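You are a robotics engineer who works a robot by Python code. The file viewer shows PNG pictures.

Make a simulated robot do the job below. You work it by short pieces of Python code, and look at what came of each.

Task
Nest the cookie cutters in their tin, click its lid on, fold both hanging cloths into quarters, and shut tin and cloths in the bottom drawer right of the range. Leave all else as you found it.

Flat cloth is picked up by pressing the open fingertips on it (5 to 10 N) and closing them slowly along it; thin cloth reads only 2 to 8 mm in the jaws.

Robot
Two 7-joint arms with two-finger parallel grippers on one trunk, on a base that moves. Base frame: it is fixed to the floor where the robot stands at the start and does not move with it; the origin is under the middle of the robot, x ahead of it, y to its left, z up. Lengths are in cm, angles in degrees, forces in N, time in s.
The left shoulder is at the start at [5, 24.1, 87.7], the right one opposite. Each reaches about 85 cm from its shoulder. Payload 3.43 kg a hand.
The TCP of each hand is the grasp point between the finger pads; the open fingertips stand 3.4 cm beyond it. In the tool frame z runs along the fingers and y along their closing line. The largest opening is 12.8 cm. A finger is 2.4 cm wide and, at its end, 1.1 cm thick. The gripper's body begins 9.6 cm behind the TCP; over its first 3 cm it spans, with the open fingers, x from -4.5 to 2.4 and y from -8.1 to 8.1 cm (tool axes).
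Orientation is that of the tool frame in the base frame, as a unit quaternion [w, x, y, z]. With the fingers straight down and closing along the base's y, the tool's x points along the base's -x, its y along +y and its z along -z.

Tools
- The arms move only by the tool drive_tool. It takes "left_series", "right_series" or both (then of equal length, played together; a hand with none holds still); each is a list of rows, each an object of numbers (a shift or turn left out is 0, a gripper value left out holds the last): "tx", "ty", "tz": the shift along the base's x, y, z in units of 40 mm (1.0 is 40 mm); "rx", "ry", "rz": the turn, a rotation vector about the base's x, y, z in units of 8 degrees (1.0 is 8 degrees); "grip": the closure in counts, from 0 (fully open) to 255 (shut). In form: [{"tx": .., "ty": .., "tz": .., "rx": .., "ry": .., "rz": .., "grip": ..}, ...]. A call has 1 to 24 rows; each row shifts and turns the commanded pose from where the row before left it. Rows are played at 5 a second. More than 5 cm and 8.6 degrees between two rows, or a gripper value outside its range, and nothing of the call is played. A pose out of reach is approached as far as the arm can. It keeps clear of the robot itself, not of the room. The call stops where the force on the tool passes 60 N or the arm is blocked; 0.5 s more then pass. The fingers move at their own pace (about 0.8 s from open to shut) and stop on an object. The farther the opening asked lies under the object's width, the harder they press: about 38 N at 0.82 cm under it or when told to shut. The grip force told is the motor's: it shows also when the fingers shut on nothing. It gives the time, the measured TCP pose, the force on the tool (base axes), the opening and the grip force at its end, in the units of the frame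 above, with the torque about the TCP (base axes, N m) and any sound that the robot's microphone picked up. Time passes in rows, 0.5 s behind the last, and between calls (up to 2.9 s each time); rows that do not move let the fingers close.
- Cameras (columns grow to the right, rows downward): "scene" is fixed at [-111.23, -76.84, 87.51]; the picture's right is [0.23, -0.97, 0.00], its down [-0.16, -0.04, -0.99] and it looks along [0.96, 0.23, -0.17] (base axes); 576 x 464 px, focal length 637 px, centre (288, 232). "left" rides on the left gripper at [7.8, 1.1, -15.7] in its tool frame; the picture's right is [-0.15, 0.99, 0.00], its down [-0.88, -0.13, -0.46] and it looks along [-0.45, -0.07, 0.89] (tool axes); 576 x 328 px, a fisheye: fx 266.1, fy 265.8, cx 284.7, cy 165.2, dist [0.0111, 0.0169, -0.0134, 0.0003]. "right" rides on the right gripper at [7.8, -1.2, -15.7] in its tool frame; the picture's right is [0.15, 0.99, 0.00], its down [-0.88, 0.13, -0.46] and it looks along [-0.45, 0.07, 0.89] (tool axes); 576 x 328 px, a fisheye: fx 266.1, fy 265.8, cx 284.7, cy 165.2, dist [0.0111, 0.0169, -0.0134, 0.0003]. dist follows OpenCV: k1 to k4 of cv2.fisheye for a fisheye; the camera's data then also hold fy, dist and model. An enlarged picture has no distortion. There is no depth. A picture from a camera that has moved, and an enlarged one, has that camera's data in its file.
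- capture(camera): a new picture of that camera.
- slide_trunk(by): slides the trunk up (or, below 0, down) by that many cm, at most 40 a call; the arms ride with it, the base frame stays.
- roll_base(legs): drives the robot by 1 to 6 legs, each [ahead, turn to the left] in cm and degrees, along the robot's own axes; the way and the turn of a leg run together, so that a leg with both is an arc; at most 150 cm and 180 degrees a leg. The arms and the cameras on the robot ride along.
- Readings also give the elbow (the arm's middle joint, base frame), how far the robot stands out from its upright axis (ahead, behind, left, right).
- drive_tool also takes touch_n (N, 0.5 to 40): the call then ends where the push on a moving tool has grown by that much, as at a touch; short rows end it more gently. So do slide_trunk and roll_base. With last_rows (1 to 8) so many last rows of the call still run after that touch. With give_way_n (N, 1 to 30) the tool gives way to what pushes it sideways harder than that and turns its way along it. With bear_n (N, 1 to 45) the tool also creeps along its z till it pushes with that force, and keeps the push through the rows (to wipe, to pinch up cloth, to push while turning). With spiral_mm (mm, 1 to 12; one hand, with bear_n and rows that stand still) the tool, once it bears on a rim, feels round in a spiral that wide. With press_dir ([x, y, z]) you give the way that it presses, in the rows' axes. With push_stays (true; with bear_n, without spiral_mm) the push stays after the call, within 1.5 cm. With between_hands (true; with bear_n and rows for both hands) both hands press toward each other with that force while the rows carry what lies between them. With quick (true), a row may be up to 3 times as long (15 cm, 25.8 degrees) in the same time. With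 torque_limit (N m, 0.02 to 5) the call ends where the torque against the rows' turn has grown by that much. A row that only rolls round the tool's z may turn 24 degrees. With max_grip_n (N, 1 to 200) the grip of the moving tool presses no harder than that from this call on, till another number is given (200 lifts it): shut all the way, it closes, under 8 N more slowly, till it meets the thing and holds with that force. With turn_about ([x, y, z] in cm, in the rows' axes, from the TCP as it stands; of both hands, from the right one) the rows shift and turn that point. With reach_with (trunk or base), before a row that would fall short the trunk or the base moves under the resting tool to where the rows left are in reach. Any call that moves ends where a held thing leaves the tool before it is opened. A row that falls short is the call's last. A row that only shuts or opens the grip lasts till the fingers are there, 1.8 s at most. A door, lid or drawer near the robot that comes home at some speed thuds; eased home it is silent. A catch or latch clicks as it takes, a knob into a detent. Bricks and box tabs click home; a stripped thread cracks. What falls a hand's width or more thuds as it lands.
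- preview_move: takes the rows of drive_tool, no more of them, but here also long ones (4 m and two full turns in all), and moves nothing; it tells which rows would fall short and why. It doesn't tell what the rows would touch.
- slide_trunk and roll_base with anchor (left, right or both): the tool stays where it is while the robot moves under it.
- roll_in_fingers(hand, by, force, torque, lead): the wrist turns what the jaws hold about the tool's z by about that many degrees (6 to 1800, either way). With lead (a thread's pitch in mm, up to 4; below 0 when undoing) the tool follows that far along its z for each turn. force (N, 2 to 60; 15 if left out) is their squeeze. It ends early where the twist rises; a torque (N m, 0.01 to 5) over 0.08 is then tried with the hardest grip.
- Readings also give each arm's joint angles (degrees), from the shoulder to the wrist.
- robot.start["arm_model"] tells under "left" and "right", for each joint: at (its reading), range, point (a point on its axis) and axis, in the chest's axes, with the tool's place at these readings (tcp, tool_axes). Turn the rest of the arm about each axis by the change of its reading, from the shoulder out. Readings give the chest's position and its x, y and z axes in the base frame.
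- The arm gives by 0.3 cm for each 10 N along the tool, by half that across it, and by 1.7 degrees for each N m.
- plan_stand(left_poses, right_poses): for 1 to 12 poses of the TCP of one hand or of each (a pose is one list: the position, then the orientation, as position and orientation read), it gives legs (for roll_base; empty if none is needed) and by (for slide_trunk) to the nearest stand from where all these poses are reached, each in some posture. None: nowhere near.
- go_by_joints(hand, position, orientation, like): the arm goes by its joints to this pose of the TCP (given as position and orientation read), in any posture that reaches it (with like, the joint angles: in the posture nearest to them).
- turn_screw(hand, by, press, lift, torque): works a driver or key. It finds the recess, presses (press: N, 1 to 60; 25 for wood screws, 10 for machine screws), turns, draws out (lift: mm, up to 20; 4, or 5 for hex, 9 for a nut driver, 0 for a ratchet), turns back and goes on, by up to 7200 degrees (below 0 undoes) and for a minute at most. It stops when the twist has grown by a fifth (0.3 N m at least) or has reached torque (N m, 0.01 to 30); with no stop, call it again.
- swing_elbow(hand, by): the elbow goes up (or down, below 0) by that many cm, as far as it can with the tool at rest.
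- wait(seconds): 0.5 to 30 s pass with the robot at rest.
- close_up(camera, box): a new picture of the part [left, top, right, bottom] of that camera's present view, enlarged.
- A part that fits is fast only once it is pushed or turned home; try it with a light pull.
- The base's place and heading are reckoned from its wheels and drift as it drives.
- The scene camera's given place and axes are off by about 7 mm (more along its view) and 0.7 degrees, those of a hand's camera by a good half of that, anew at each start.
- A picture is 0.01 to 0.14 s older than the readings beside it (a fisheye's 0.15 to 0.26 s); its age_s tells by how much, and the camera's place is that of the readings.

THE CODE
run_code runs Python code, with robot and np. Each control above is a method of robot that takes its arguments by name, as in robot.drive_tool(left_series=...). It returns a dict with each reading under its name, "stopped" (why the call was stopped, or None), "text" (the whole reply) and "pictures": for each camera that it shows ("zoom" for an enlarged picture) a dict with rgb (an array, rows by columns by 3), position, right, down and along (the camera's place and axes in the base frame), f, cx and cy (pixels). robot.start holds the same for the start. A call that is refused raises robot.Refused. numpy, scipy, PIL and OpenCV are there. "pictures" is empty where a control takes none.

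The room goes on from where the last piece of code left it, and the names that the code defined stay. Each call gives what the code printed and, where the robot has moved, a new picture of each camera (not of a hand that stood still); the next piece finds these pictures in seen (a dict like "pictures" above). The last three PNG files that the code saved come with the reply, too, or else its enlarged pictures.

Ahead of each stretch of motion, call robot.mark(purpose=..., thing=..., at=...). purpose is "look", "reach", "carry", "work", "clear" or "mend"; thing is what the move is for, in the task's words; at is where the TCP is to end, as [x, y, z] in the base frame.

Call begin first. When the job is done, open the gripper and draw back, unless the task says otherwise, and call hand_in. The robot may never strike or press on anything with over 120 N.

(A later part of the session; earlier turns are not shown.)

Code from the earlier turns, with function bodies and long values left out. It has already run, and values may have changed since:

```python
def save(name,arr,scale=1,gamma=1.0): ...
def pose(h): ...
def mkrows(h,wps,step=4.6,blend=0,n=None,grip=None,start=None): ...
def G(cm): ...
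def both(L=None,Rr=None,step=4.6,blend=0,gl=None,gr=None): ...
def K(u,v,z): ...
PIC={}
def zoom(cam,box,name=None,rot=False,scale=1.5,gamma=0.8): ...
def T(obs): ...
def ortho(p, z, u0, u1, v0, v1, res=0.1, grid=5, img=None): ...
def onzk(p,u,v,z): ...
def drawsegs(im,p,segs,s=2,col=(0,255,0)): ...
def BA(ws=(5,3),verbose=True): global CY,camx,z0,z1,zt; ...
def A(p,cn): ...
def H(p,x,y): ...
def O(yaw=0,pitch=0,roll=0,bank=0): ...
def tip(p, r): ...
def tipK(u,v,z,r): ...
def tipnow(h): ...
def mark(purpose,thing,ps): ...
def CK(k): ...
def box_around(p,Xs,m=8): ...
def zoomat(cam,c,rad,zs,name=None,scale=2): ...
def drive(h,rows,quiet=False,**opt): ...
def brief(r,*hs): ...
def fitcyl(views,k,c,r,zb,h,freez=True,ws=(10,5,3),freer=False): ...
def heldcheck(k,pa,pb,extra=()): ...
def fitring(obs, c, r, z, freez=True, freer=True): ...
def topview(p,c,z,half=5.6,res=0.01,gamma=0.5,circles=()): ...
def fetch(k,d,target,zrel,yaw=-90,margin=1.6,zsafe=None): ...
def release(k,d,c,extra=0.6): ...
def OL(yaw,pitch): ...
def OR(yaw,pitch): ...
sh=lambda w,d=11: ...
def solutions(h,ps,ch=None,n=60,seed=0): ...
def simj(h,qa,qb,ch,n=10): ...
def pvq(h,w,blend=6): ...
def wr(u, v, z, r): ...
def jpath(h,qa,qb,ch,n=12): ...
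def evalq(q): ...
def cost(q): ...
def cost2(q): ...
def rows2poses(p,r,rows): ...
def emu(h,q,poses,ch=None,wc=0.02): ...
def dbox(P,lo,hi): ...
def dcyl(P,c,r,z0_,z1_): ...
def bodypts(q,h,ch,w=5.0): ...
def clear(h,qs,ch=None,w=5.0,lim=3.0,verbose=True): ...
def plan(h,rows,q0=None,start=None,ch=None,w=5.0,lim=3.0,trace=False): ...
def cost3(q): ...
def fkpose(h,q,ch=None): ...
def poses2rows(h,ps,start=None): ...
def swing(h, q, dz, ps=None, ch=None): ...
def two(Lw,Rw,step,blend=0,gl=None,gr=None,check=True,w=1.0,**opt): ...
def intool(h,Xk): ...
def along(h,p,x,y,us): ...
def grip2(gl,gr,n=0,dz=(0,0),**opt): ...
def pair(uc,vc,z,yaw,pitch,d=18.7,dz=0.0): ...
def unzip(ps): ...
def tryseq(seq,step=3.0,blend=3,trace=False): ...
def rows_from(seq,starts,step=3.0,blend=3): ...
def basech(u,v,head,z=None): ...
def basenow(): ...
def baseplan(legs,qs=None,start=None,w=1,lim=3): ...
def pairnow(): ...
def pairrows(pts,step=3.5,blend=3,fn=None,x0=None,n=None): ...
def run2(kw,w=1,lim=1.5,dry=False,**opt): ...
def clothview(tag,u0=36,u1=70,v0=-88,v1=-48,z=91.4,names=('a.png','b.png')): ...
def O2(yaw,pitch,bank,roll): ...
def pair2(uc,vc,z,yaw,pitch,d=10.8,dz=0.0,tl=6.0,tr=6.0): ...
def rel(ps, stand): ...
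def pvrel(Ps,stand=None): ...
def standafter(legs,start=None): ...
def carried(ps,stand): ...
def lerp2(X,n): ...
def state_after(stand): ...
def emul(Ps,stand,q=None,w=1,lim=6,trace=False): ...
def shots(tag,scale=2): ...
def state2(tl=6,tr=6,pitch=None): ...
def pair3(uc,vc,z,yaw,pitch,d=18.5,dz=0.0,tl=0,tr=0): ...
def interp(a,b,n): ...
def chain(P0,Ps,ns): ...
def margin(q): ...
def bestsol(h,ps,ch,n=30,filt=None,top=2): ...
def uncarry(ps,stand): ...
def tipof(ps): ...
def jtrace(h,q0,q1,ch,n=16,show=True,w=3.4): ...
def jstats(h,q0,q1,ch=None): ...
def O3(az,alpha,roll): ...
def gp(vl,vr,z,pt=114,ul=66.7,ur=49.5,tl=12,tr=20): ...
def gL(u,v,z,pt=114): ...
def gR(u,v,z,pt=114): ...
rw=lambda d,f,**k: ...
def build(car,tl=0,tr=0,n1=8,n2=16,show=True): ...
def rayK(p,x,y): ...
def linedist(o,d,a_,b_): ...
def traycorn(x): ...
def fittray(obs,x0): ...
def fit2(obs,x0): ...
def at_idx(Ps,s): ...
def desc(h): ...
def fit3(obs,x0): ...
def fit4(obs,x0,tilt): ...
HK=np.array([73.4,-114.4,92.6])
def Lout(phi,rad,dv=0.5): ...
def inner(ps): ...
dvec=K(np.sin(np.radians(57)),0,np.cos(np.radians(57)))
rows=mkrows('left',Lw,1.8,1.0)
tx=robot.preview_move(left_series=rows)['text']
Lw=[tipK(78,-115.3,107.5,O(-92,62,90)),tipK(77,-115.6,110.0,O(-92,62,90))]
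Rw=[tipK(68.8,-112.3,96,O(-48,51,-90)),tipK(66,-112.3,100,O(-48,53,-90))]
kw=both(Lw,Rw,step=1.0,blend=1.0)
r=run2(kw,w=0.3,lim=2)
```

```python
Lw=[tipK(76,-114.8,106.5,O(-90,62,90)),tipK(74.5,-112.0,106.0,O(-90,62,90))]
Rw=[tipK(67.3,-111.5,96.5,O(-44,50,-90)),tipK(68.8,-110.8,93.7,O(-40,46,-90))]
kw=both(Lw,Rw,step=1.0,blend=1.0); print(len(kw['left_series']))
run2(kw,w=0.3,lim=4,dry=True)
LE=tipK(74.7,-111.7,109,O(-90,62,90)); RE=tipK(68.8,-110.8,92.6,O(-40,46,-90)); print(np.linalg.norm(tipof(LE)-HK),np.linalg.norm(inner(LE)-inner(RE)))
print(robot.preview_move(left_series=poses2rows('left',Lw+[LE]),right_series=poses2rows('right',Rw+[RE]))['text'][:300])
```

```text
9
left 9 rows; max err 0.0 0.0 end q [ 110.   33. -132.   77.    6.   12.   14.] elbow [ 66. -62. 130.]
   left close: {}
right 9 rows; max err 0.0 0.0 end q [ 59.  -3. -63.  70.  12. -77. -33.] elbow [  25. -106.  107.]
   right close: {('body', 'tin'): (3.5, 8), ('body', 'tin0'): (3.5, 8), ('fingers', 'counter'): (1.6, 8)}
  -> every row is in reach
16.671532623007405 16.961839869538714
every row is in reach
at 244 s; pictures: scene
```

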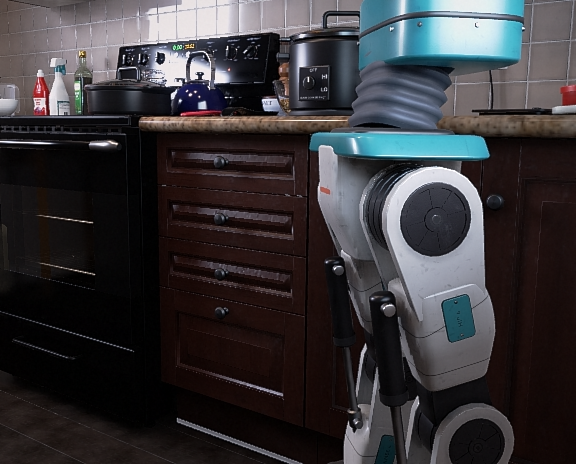

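```python
Lw=[tipK(76,-114.5,106.5,O(-90,62,90)),tipK(73.5,-110.0,105.6,O(-90,62,90))]
Rw=[tipK(67.3,-111,96.5,O(-44,50,-90)),tipK(69.3,-109.5,94.2,O(-38,46,-90))]
kw=both(Lw,Rw,step=1.0,blend=1.0); print(len(kw['left_series']))
mark('mend','blue cloth',Lw[-1])
r=run2(kw,w=0.3,lim=1)
if r:
    r=drive('right',[dict() for _ in range(8)],bear_n=30,press_dir=[0,0,-1],push_stays=True)
    shots('b13'); zL=zoomat('left',K(73.5,-114,93),4,[91.3,95],'c.png',2); PIC['b13L']=zL
```

```text
11
left 11 rows; max err 0.0 0.0 end q [ 111.   37. -132.   84.    4.    9.   13.] elbow [ 67. -60. 130.]
   left close: {}
right 11 rows; max err 0.0 0.0 end q [ 59.  -4. -64.  71.  13. -76. -33.] elbow [  25. -105.  108.]
   right close: {}
  -> every row is in reach
t 247.1 stopped: None {}
  left tip [  73.35 -110.01  105.69] F [0.6, -1.8, 0.4] T [0.17, -0.12, -0.14] open 0.25 gf 37.7 elb [ 67. -59. 130.] j [111, 37, -132, 84, 5, 10, 13]
  right tip [  69.37 -109.51   94.18] F [0.3, -0.3, 0.9] T [0.03, -0.05, 0.03] open 0.18 gf 38.3 elb [  25. -105.  107.] j [59, -4, -62, 70, 12, -76, -34]
   {'stops so far': 1}
t 248.9 stopped: None {}
  right tip [  69.4  -109.52   92.61] F [-6.0, 0.1, 29.7] T [-0.29, 0.1, -0.18] open 0.18 gf 38.5 elb [  25. -105.  106.] j [56, -4, -64, 70, 8, -73, -32]
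   {'left_mean force': [0.34, -1.74, 0.47], 'right_mean force': [-2.94, 0.06, 12.28], 'right_still pressing with': 30, 'stops so far': 1}
at 249 s; pictures: scene, right, left, a.png, b.png, c.png
```

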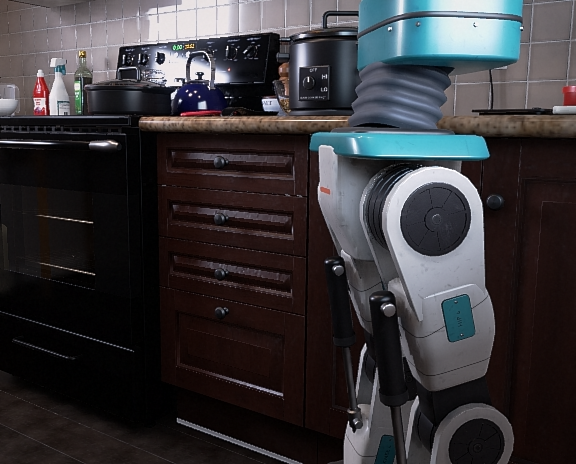

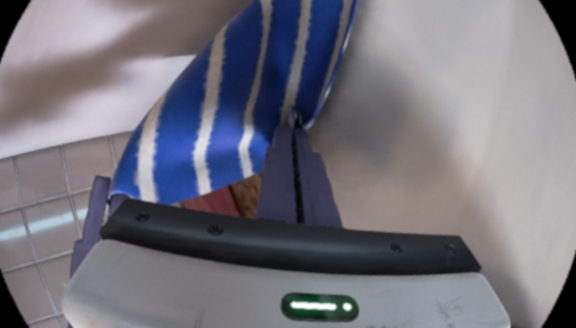

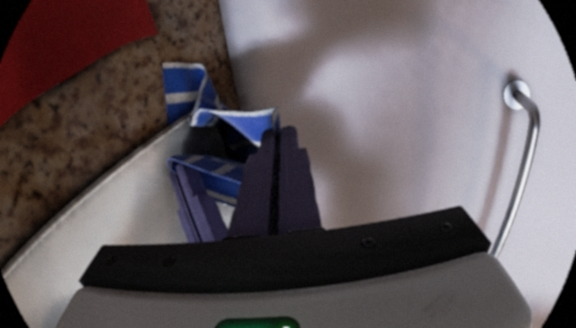

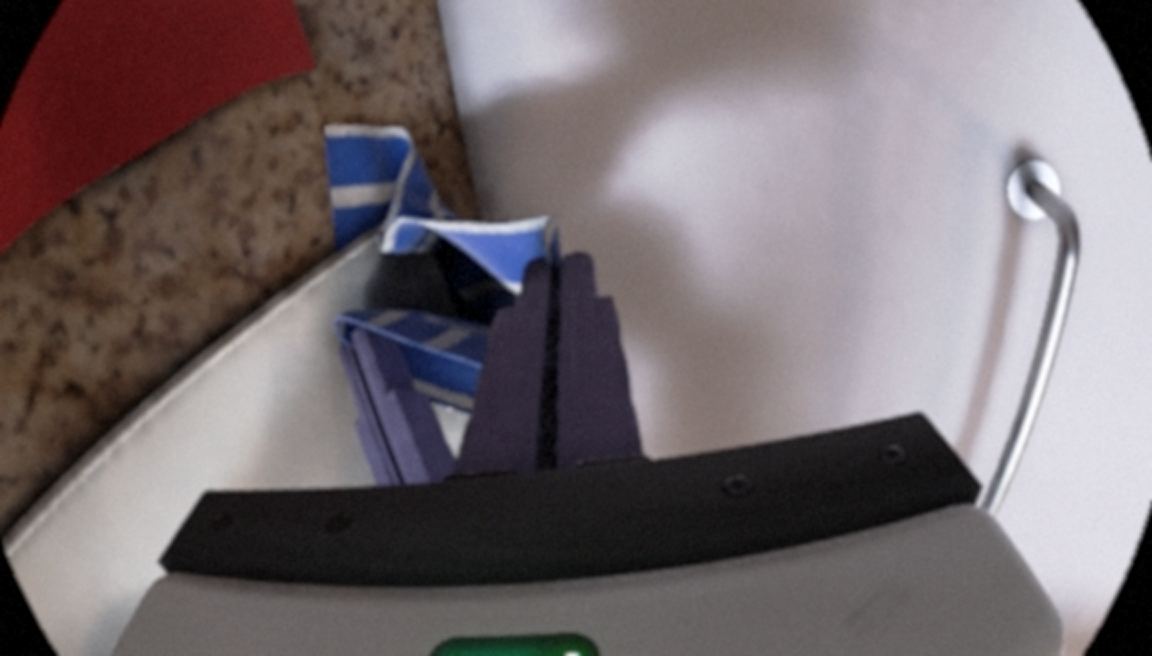

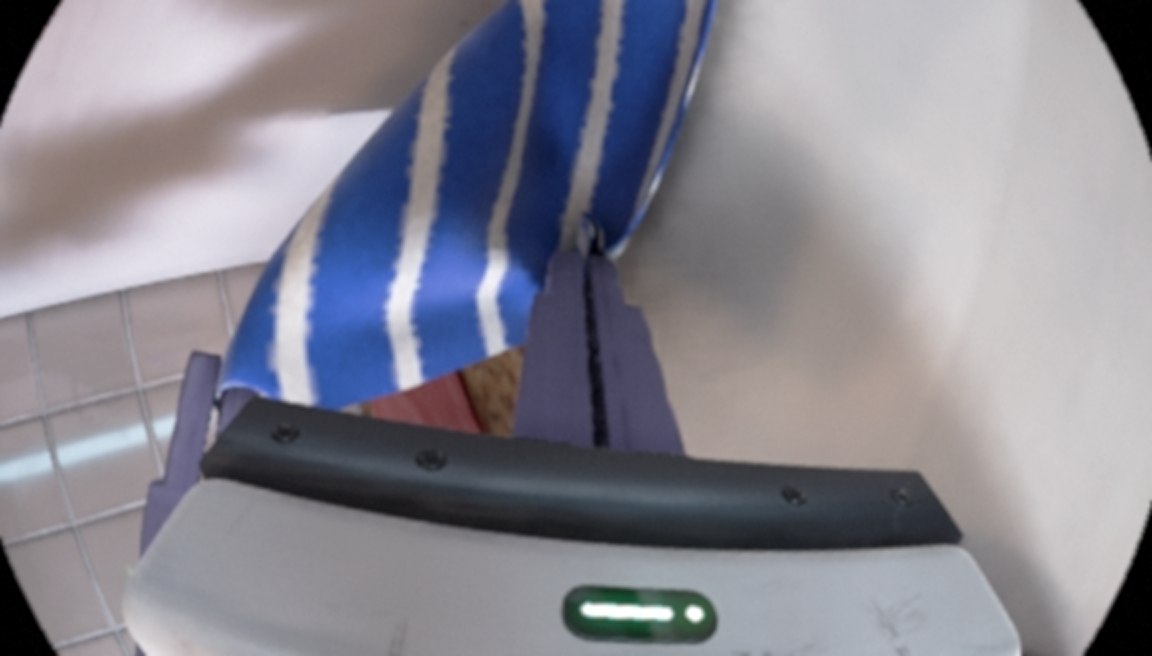

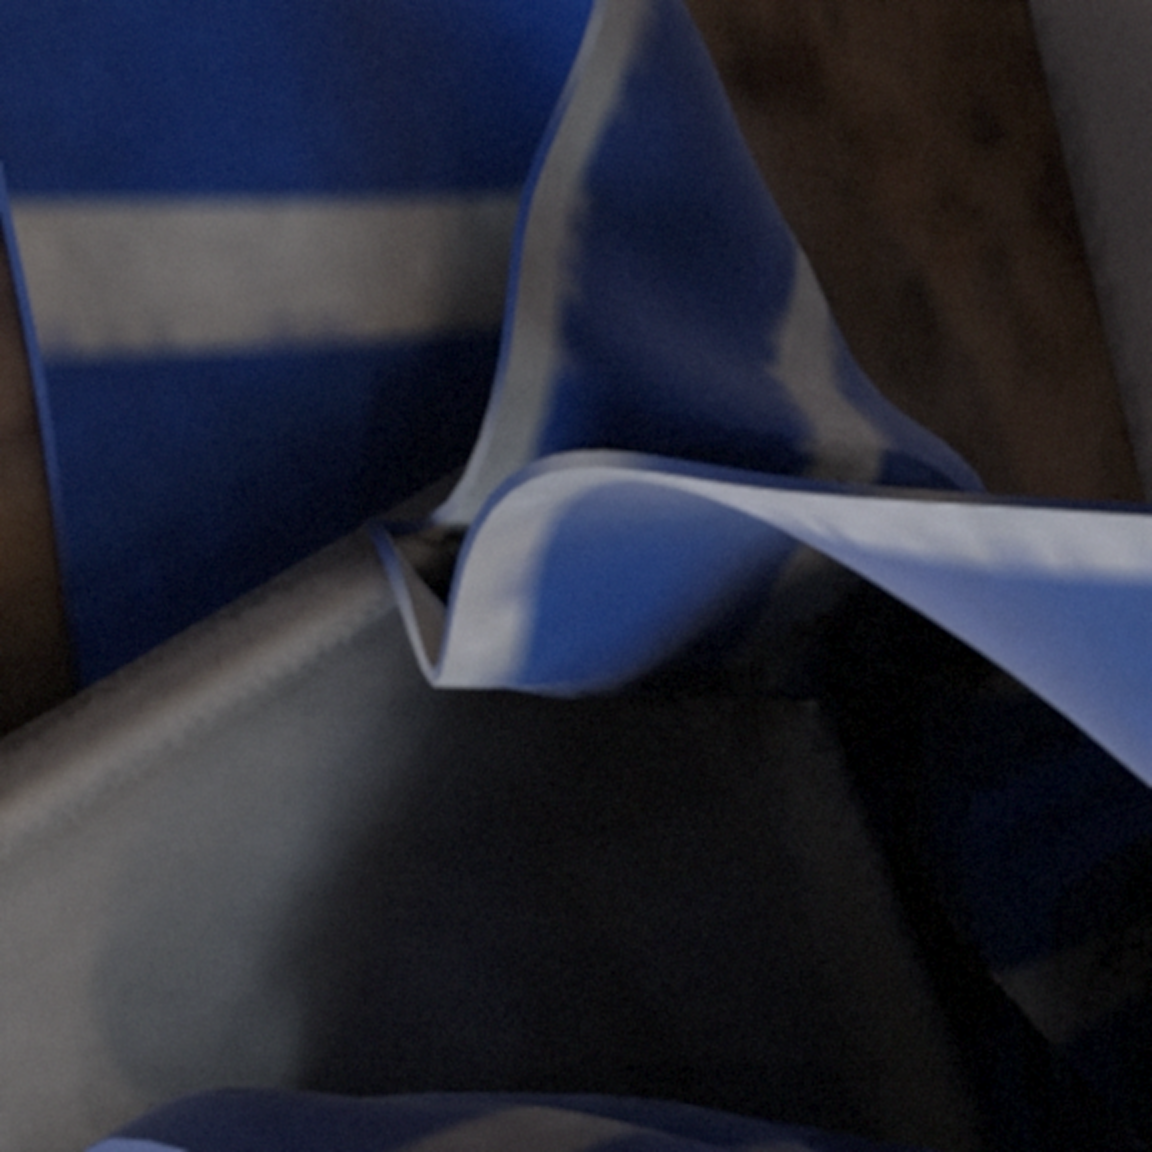

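```python
print('hook',onzk(*H(A(PIC['b13L'],'L'),372,522),92.3).round(1))
dvec=K(0,0.25,0.97)
rows=[rw(dvec/4,0.4)]*2+[rw(dvec/4,0.2) for _ in range(13)]
r=drive('left',rows,touch_n=18); brief(r,'right')
print('to hook',np.linalg.norm(tipnow('left')-HK),'span',np.linalg.norm(inner(pose('left'))-inner(pose('right'))))
shots('b14'); zL=zoomat('left',K(73.5,-114,93),3,[91.3,95],'c.png',2); PIC['b14L']=zL
```

```text
hook [  74.6 -112.7   92.3]
t 252.9 stopped: stopped in row 15 (left hand): the force on the tool changed by as much as was asked; the commanded pose now lies on the row's line, as far along as the tool got {}
  left tip [  73.38 -109.23  108.33] F [0.3, -3.6, -11.6] T [0.38, -0.37, -0.17] open 0.25 gf 38.5 elb [ 66. -59. 133.] j [118, 36, -137, 85, 5, 11, 16]
   {'right_still pressing with': 30, 'stops so far': 1, 'stopped in row 15 (left hand)': "the force on the tool changed by as much as was asked; the commanded pose now lies on the row's line, as far along as the tool got"}
t 252.9 stopped: stopped in row 15 (left hand): the force on the tool changed by as much as was asked; the commanded pose now lies on the row's line, as far along as the tool got {}
  right tip [  69.67 -109.51   92.65] F [-2.9, -0.9, 28.3] T [-0.5, -0.31, -0.02] open 0.18 gf 37.7 elb [  25. -105.  106.] j [56, -4, -64, 70, 8, -73, -32]
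   {'right_still pressing with': 30, 'stops so far': 1, 'stopped in row 15 (left hand)': "the force on the tool changed by as much as was asked; the commanded pose now lies on the row's line, as far along as the tool got"}
to hook 16.553035348696234 span 15.770974924014222
at 253 s; pictures: scene, left, a.png, b.png, c.png
```

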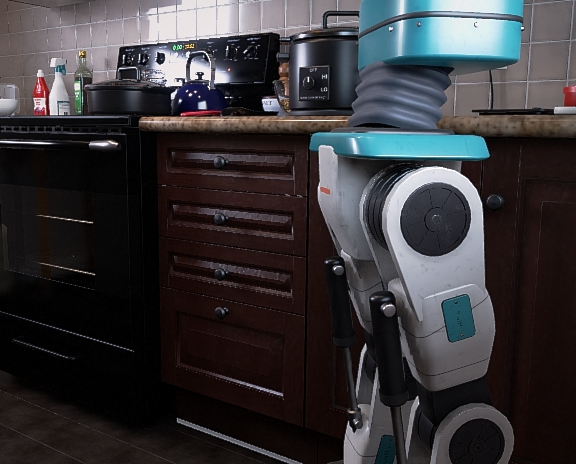

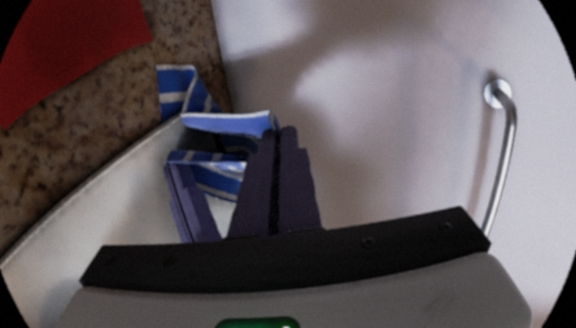

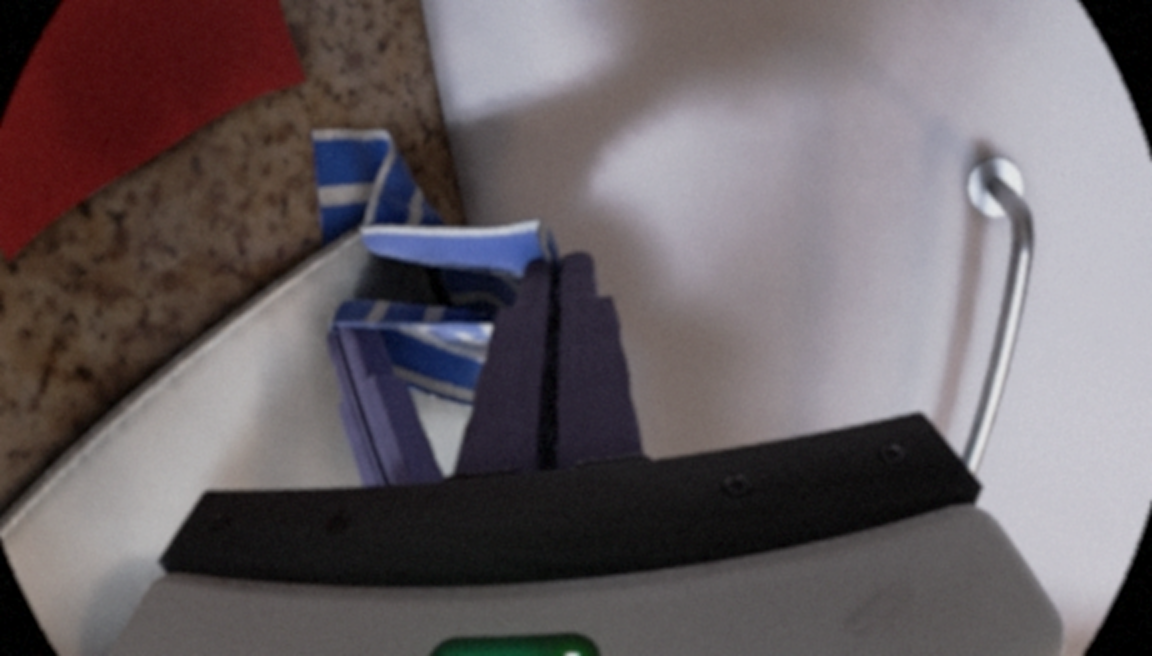

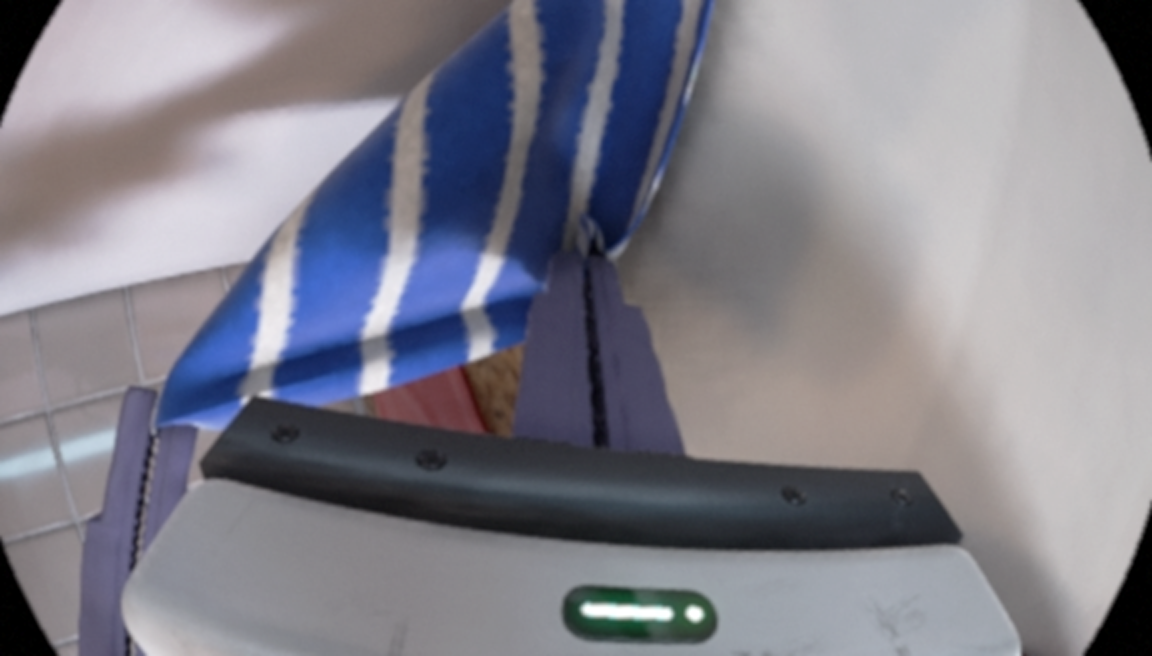

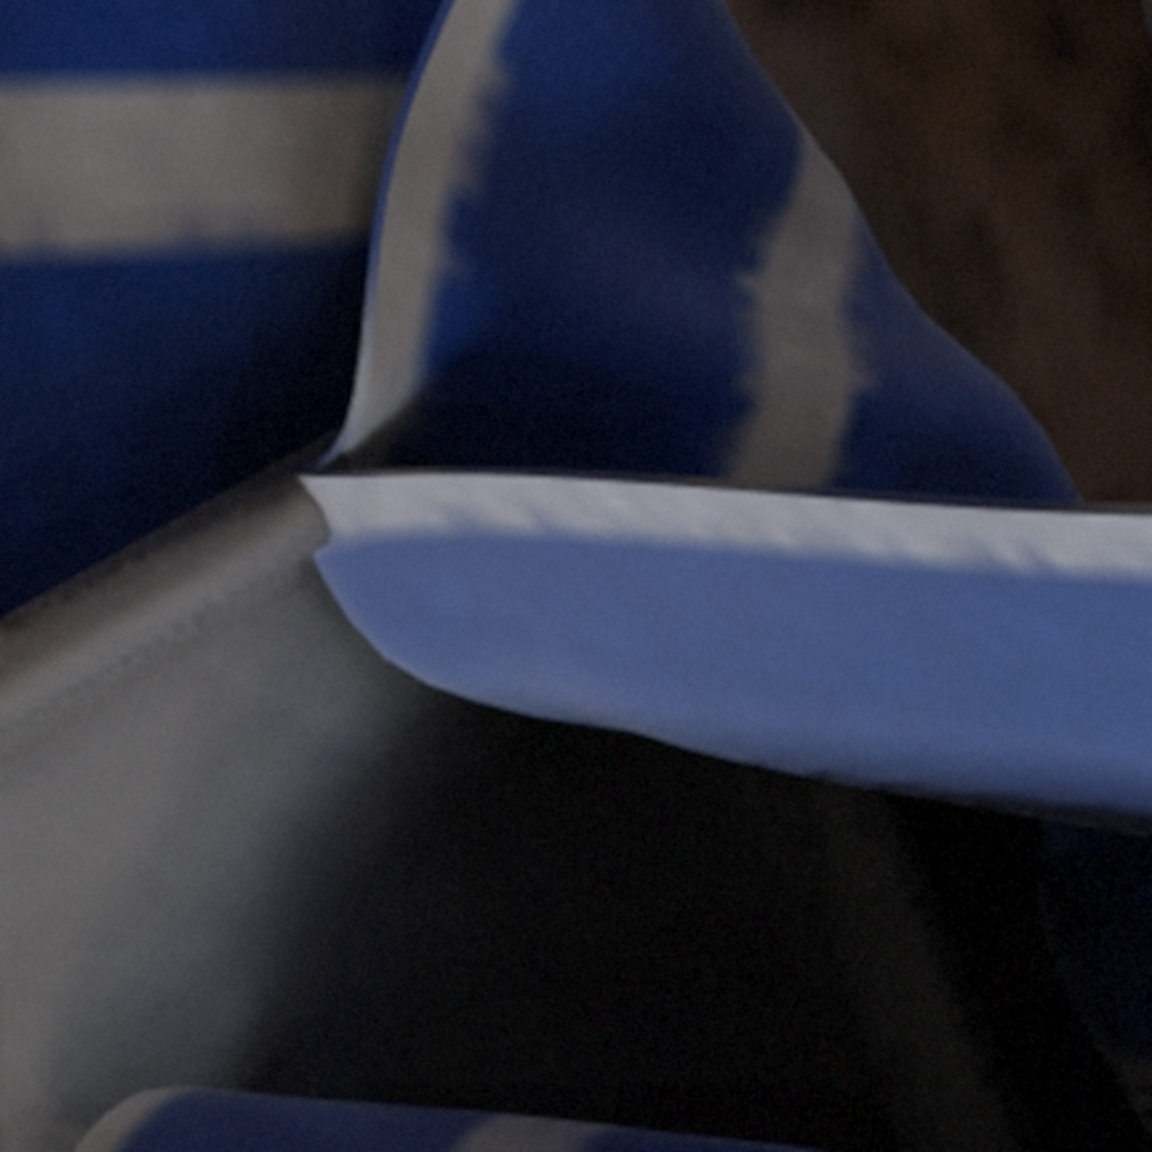

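```python
HK=np.array([74.5,-112.8,92.4])
Lw=[tipK(73.8,-109.8,105.5,O(-90,62,90)),tipK(*Lout(25,13.3,1.5),O(-80,62,90)),tipK(*Lout(48,13.0,0.5),O(-68,66,90))]
Rw=[tipK(69.4,-109.5,96.0,O(-38,46,-90)),tipK(66.3,-107.5,98.0,O(-34,46,-90)),tipK(65,-108.5,98.0,O(-28,44,-90))]
kw=both(Lw,Rw,step=1.5,blend=1.0); n=len(kw['left_series']); print(n,[tipof(p).round(1) for p in Lw])
# the right hand leaves first
kwR=mkrows('right',Rw,1.5,1.0,n=8); kwR[2]['grip']=G(1.6)
kwL=mkrows('left',Lw[:1],1.0,0,n=4)+[dict()]*2+mkrows('left',Lw[1:],1.7,1.0,start=Lw[0])
kw=dict(left_series=kwL,right_series=kwR+[dict()]*(len(kwL)-len(kwR))); print(len(kwL))
for h in('left','right'): plan(h,kw[h+'_series'],w=1.6,lim=4,trace=(h=='left'))
print(robot.preview_move(**kw)['text'][:300])
```

```text
13 [array([  73.8, -109.8,  105.5]), array([  80.1, -111.3,  104.5]), array([  84.2, -112.3,  101.1])]
16
left 16 rows; max err 0.0 0.0 end q [  97.   31. -125.   70.    4.   -8.   19.] elbow [ 67. -63. 125.]
      [ 116.   36. -136.   85.    5.   11.   16.] [ 66. -59. 133.] [ 73. -86. 121.]
      [ 114.   37. -134.   84.    4.   10.   15.] [ 66. -59. 132.] [ 74. -86. 120.]
      [ 112.   37. -133.   83.    3.   10.   14.] [ 67. -59. 131.] [ 74. -86. 119.]
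      [ 111.   37. -132.   83.    3.   10.   14.] [ 67. -59. 130.] [ 74. -86. 118.]
      [ 111.   37. -132.   83.    3.   10.   14.] [ 67. -59. 130.] [ 74. -86. 118.]
      [ 111.   37. -132.   83.    2.   10.   15.] [ 67. -59. 130.] [ 74. -86. 118.]
      [ 110.   37. -132.   82.    2.   10.   15.] [ 67. -60. 130.] [ 74. -86. 118.]
      [ 110.   36. -132.   80.    3.    9.   16.] [ 67. -60. 130.] [ 75. -87. 118.]
      [ 109.   34. -132.   77.    3.    8.   18.] [ 67. -61. 130.] [ 75. -87. 118.]
      [ 108.   33. -133.   75.    4.    7.   19.] [ 67. -62. 129.] [ 76. -88. 117.]
      [ 107.   32. -132.   73.    4.    5.   19.] [ 66. -62. 129.] [ 76. -88. 117.]
      [ 105.   32. -131.   73.    4.    1.   19.] [ 67. -62. 128.] [ 76. -88. 115.]
      [ 102.   32. -129.   72.    4.   -2.   19.] [ 67. -63. 127.] [ 75. -89. 114.]
      [ 100.   32. -127.   71.    4.   -5.   19.] [ 67. -63. 126.] [ 75. -89. 113.]
      [  98.   31. -126.   70.    4.   -7.   19.] [ 67. -63. 125.] [ 75. -89. 112.]
      [  97.   31. -125.   70.    4.   -8.   19.] [ 67. -63. 125.] [ 75. -89. 112.]
   left close: {('elbow', 'upper'): (3.0, 0)}
right 16 rows; max err 0.0 0.0 end q [ 59.   6. -60.  88.  23. -82. -43.] elbow [  22. -109.  107.]
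   right close: {('body', 'tin'): (2.5, 0), ('body', 'tin0'): (2.5, 0), ('fingers', 'counter'): (0.8, 0)}
every row is in reach
at 253 s; pictures: scene
```

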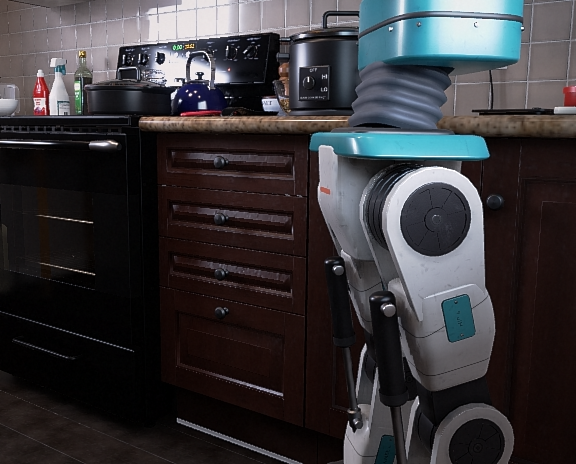

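```python
import inspect
print(desc('left')); print(desc('right'))
print({k:(len(v) if hasattr(v,'__len__') else v) for k,v in kw.items()})
shots('s0')
```

```text
{'tip': [73.4, -109.2, 108.3], 'az': -90, 'pitch': 61, 'xz': 0.01}
{'tip': [69.7, -109.5, 92.6], 'az': -38, 'pitch': 49, 'xz': -0.01}
{'left_series': 16, 'right_series': 16}
(kw, w=1, lim=1.5, dry=False, **opt)
(L=None, Rr=None, step=4.6, blend=0, gl=None, gr=None)
(phi, rad, dv=0.5)
(h, wps, step=4.6, blend=0, n=None, grip=None, start=None)
(h, rows, quiet=False, **opt)
(tag, scale=2)
(cam, c, rad, zs, name=None, scale=2)
(purpose, thing, ps)
(uc, vc, z, yaw, pitch, d=10.8, dz=0.0, tl=6.0, tr=6.0)
(pts, step=3.5, blend=3, fn=None, x0=None, n=None)
at 253 s; pictures: a.png, b.png
```

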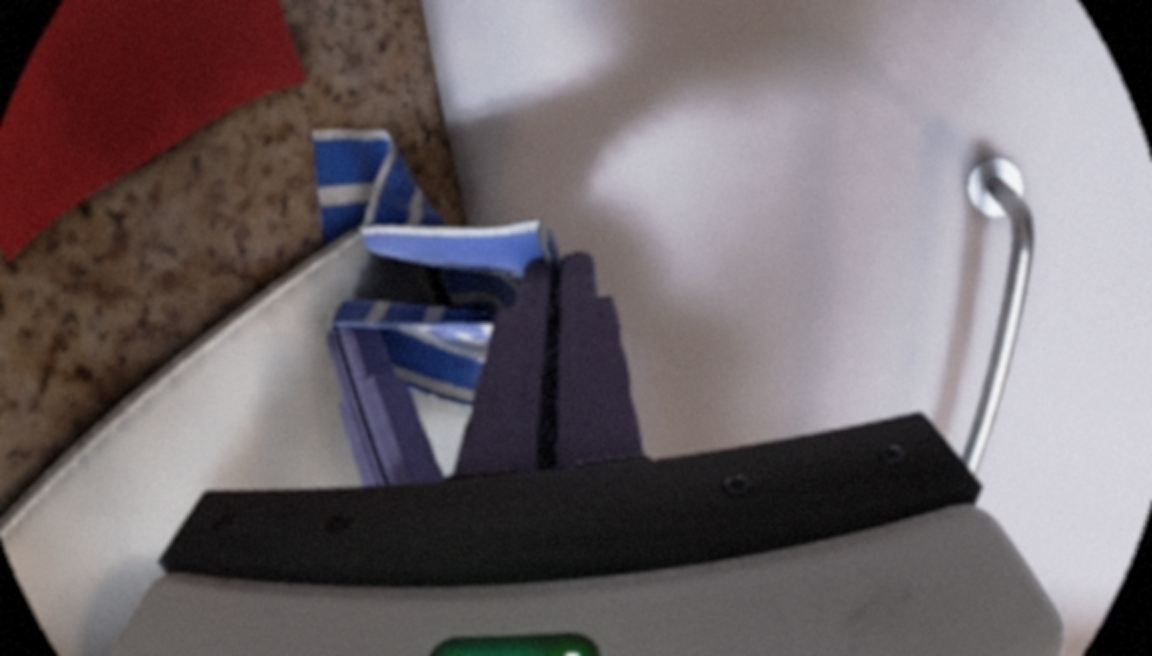

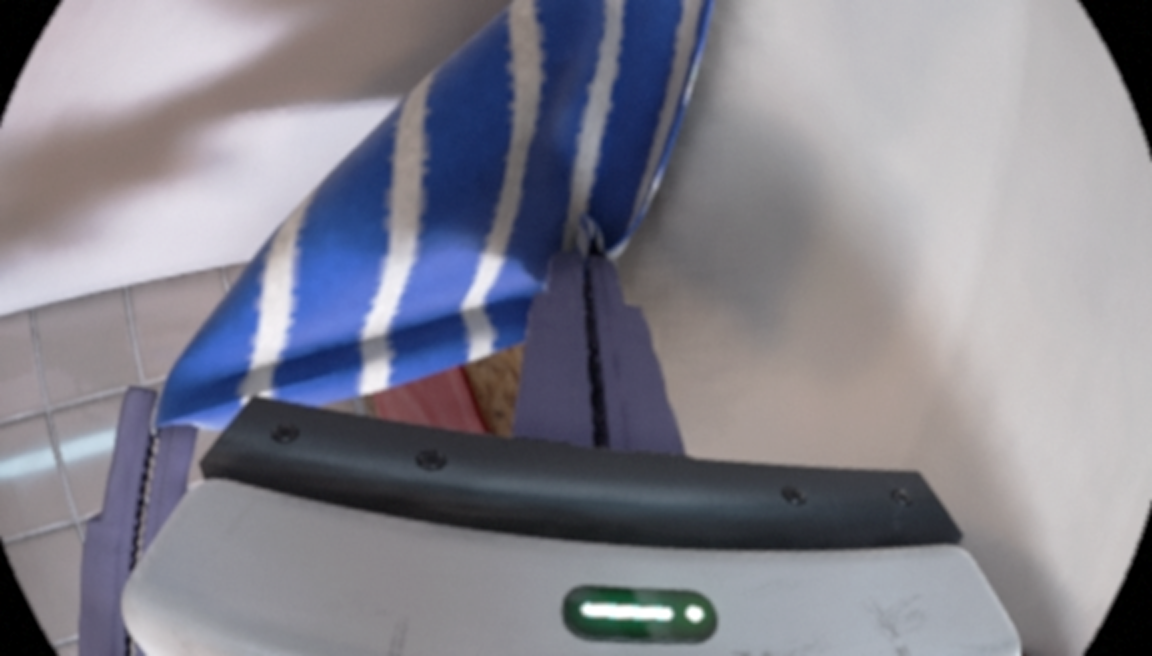

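```python
mark('mend','blue cloth',rows2poses(*pose('left'),kw['left_series'])[-1])
r=run2(kw,w=1.6,lim=0.5)
print(desc('left'),desc('right'))
shots('s1')
```

```text
left 16 rows; max err 0.0 0.0 end q [  97.   31. -125.   70.    4.   -8.   19.] elbow [ 67. -63. 125.]
   left close: {}
right 16 rows; max err 0.0 0.0 end q [ 59.   6. -60.  88.  23. -82. -43.] elbow [  22. -109.  107.]
   right close: {}
  -> every row is in reach
t 256.6 stopped: None {}
  left tip [  84.22 -112.32  101.25] F [-0.8, -2.0, -0.8] T [-0.19, 0.04, 0.16] open 0.25 gf 37.7 elb [ 67. -63. 124.] j [95, 33, -121, 70, 5, -8, 14]
  right tip [  64.73 -108.53   95.98] F [1.3, -1.3, 0.4] T [0.16, 0.17, 0.04] open 1.58 gf 0.1 elb [  22. -109.  106.] j [57, 5, -59, 86, 23, -82, -45]
   {'stops so far': 1}
{'tip': [84.2, -112.3, 101.3], 'az': -69, 'pitch': 67, 'xz': -0.01} {'tip': [64.7, -108.5, 96.0], 'az': -28, 'pitch': 41, 'xz': 0.0}
at 257 s; pictures: scene, right, left, a.png, b.png
```

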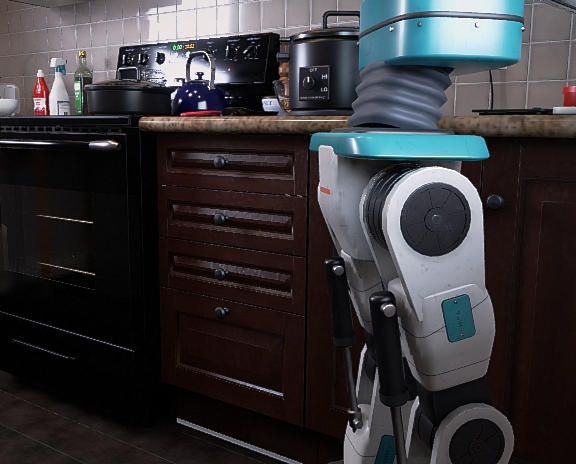

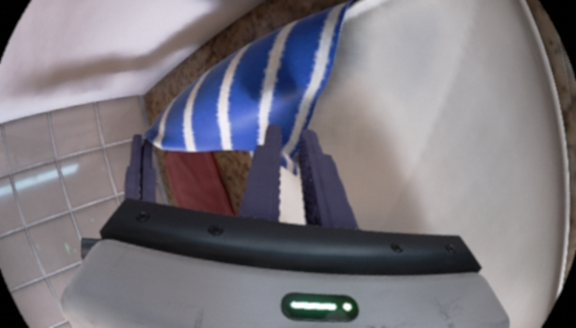

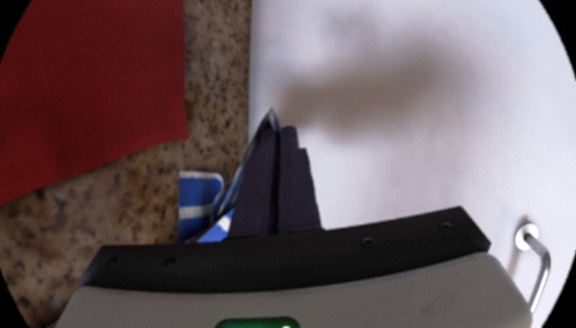

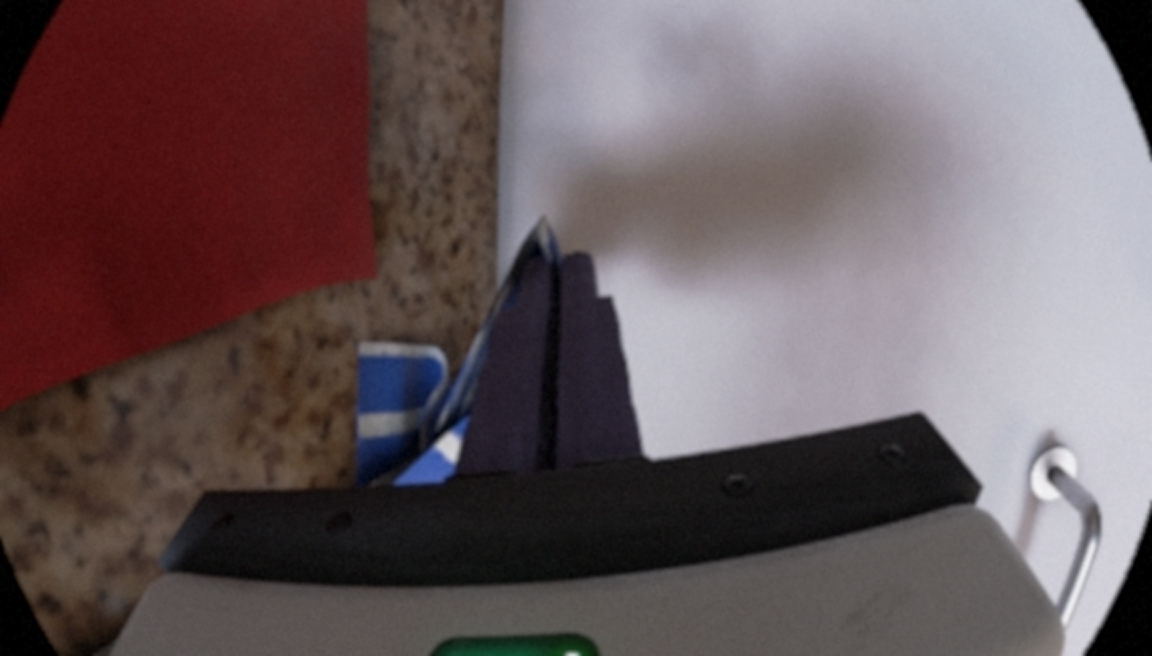

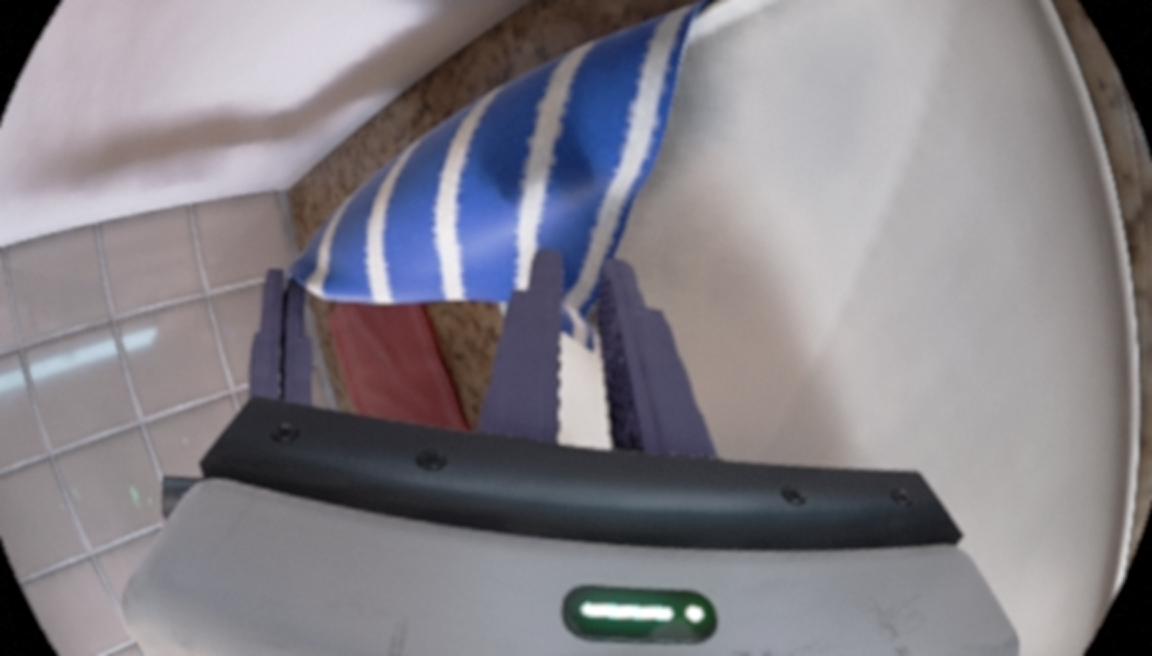

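```python
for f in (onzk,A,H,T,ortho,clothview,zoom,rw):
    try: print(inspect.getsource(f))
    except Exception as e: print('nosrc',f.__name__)
pr=A(PIC['s1Rf'],'R')
for px in [(588,348),(565,310),(625,215),(660,140),(700,10),(745,5),(1045,5),(1135,400),(500,302)]:
    print(px,[np.round(onzk(pr,(px[0]/2,px[1]/2),z),1).tolist() for z in (92,93.5)])
```

```text
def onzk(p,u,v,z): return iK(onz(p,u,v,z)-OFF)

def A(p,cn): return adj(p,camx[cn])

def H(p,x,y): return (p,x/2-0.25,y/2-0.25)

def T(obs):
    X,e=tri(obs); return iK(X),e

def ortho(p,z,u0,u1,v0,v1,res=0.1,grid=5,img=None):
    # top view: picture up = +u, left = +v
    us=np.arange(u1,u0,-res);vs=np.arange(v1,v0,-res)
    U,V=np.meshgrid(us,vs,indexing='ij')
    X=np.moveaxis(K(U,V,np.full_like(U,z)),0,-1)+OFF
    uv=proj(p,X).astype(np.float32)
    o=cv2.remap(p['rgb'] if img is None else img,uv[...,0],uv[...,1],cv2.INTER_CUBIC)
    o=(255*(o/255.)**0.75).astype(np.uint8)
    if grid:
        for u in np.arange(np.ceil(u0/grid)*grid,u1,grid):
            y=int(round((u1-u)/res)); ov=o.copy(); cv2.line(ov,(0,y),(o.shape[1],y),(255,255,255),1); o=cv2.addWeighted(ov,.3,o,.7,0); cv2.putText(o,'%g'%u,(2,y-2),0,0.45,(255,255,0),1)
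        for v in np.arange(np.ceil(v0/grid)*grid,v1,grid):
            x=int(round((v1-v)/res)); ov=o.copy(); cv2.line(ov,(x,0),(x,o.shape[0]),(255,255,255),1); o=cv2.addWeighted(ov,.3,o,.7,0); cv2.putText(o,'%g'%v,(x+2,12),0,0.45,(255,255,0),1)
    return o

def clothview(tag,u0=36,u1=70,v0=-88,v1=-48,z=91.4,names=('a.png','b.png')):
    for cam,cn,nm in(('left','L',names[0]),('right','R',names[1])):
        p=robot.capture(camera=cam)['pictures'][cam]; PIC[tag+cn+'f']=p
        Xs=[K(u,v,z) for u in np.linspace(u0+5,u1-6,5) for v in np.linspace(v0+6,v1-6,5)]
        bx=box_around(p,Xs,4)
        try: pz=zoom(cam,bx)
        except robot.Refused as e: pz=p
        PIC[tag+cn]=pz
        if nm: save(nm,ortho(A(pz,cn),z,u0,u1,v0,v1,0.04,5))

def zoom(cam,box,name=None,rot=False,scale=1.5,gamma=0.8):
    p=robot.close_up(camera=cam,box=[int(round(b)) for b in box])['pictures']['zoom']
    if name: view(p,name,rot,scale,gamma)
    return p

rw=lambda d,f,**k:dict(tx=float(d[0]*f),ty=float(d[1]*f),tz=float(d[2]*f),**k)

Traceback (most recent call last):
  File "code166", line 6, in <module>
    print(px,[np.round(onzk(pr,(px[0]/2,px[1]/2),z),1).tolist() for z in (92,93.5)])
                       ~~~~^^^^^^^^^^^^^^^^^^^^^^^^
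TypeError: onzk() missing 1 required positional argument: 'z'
at 257 s; pictures: none, as the robot has not moved
```

```python
for px in [(588,348),(565,310),(625,215),(660,140),(700,10),(745,5),(1045,5),(1135,400),(500,302)]:
    print(px,[np.round(onzk(pr,px[0]/2,px[1]/2,z),1).tolist() for z in (92,93.5)])
save('c.png',ortho(pr,92.3,50,90,-124,-95,0.04,5))
```

```text
(588, 348) [[68.7, -104.8, 92.0], [67.3, -105.2, 93.5]]
(565, 310) [[69.7, -106.9, 92.0], [68.2, -107.1, 93.5]]
(625, 215) [[64.7, -110.9, 92.0], [63.6, -110.8, 93.5]]
(660, 140) [[62.1, -113.7, 92.0], [61.2, -113.4, 93.5]]
(700, 10) [[58.7, -118.4, 92.0], [58.1, -117.8, 93.5]]
(745, 5) [[56.8, -117.9, 92.0], [56.3, -117.3, 93.5]]
(1045, 5) [[46.0, -115.1, 92.0], [46.3, -114.7, 93.5]]
(1135, 400) [[44.5, -101.8, 92.0], [44.9, -102.4, 93.5]]
(500, 302) [[74.7, -107.8, 92.0], [72.9, -108.0, 93.5]]
at 257 s; pictures: c.png
```

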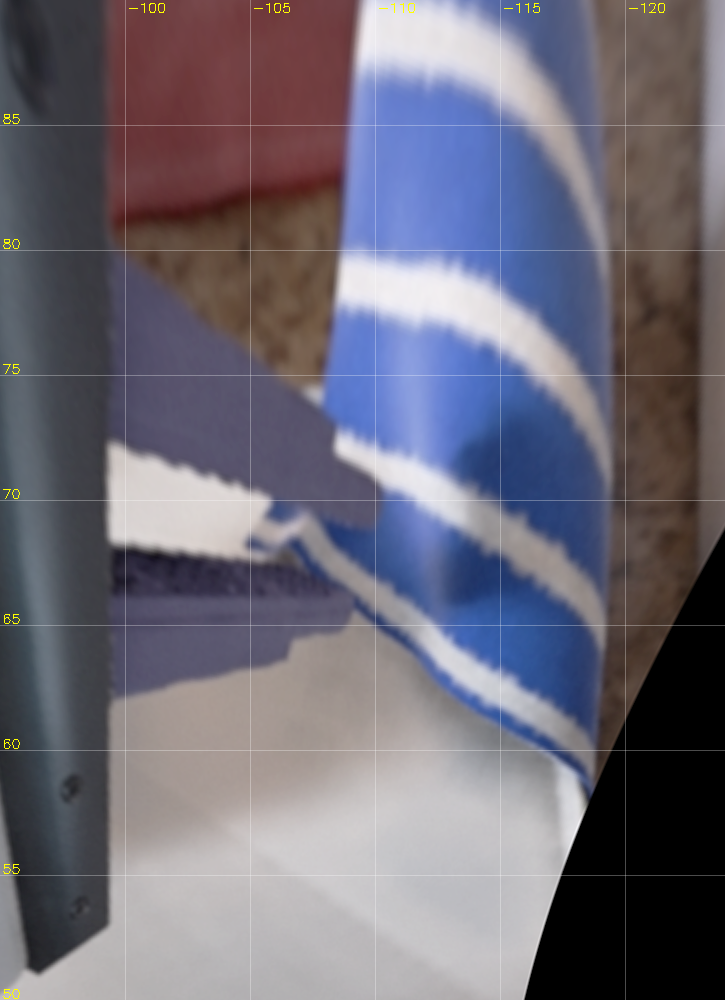

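```python
rr=pose('right')[1]
p1=tipK(61.5,-110.5,95.0,rr); p2=tipK(60.6,-111.4,92.9,rr)
rows=mkrows('right',[p1,p2],2.5,1.0,grip=255)
plan('right',rows,w=1.6,lim=0.5)
print(robot.preview_move(right_series=rows)['text'][:100])
mark('mend','tray (hold it down)',p2)
r=drive('right',rows)
r=drive('right',[{}]*3,bear_n=35,press_dir=[0,0,-1],push_stays=True)
print(desc('right'))
shots('s2')
```

```text
right 3 rows; max err 0.0 0.0 end q [ 52.  14. -58.  94.  23. -80. -46.] elbow [  17. -111.  104.]
   right close: {('fingers', 'counter'): (0.4, 2)}
every row is in reach
t 257.7 stopped: None {}
  right tip [  60.52 -111.41   92.82] F [1.0, 0.6, -0.1] T [-0.06, 0.06, -0.2] open 0.0 gf 29.5 elb [  17. -111.  104.] j [52, 14, -58, 94, 23, -80, -46]
   {'stops so far': 1}
t 258.7 stopped: None {}
  right tip [  60.59 -111.37   92.42] F [-3.9, 1.6, 19.8] T [-0.05, -0.23, 0.04] open 0.0 gf 29.0 elb [  17. -110.  104.] j [51, 14, -59, 94, 21, -78, -45]
   {'left_mean force': [0.75, -2.73, -0.62], 'right_mean force': [-2.01, 0.94, 9.89], 'right_still pressing with': 35, 'stops so far': 1}
{'tip': [60.6, -111.4, 92.4], 'az': -28, 'pitch': 43, 'xz': 0.0}
at 259 s; pictures: scene, right, a.png, b.png
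```

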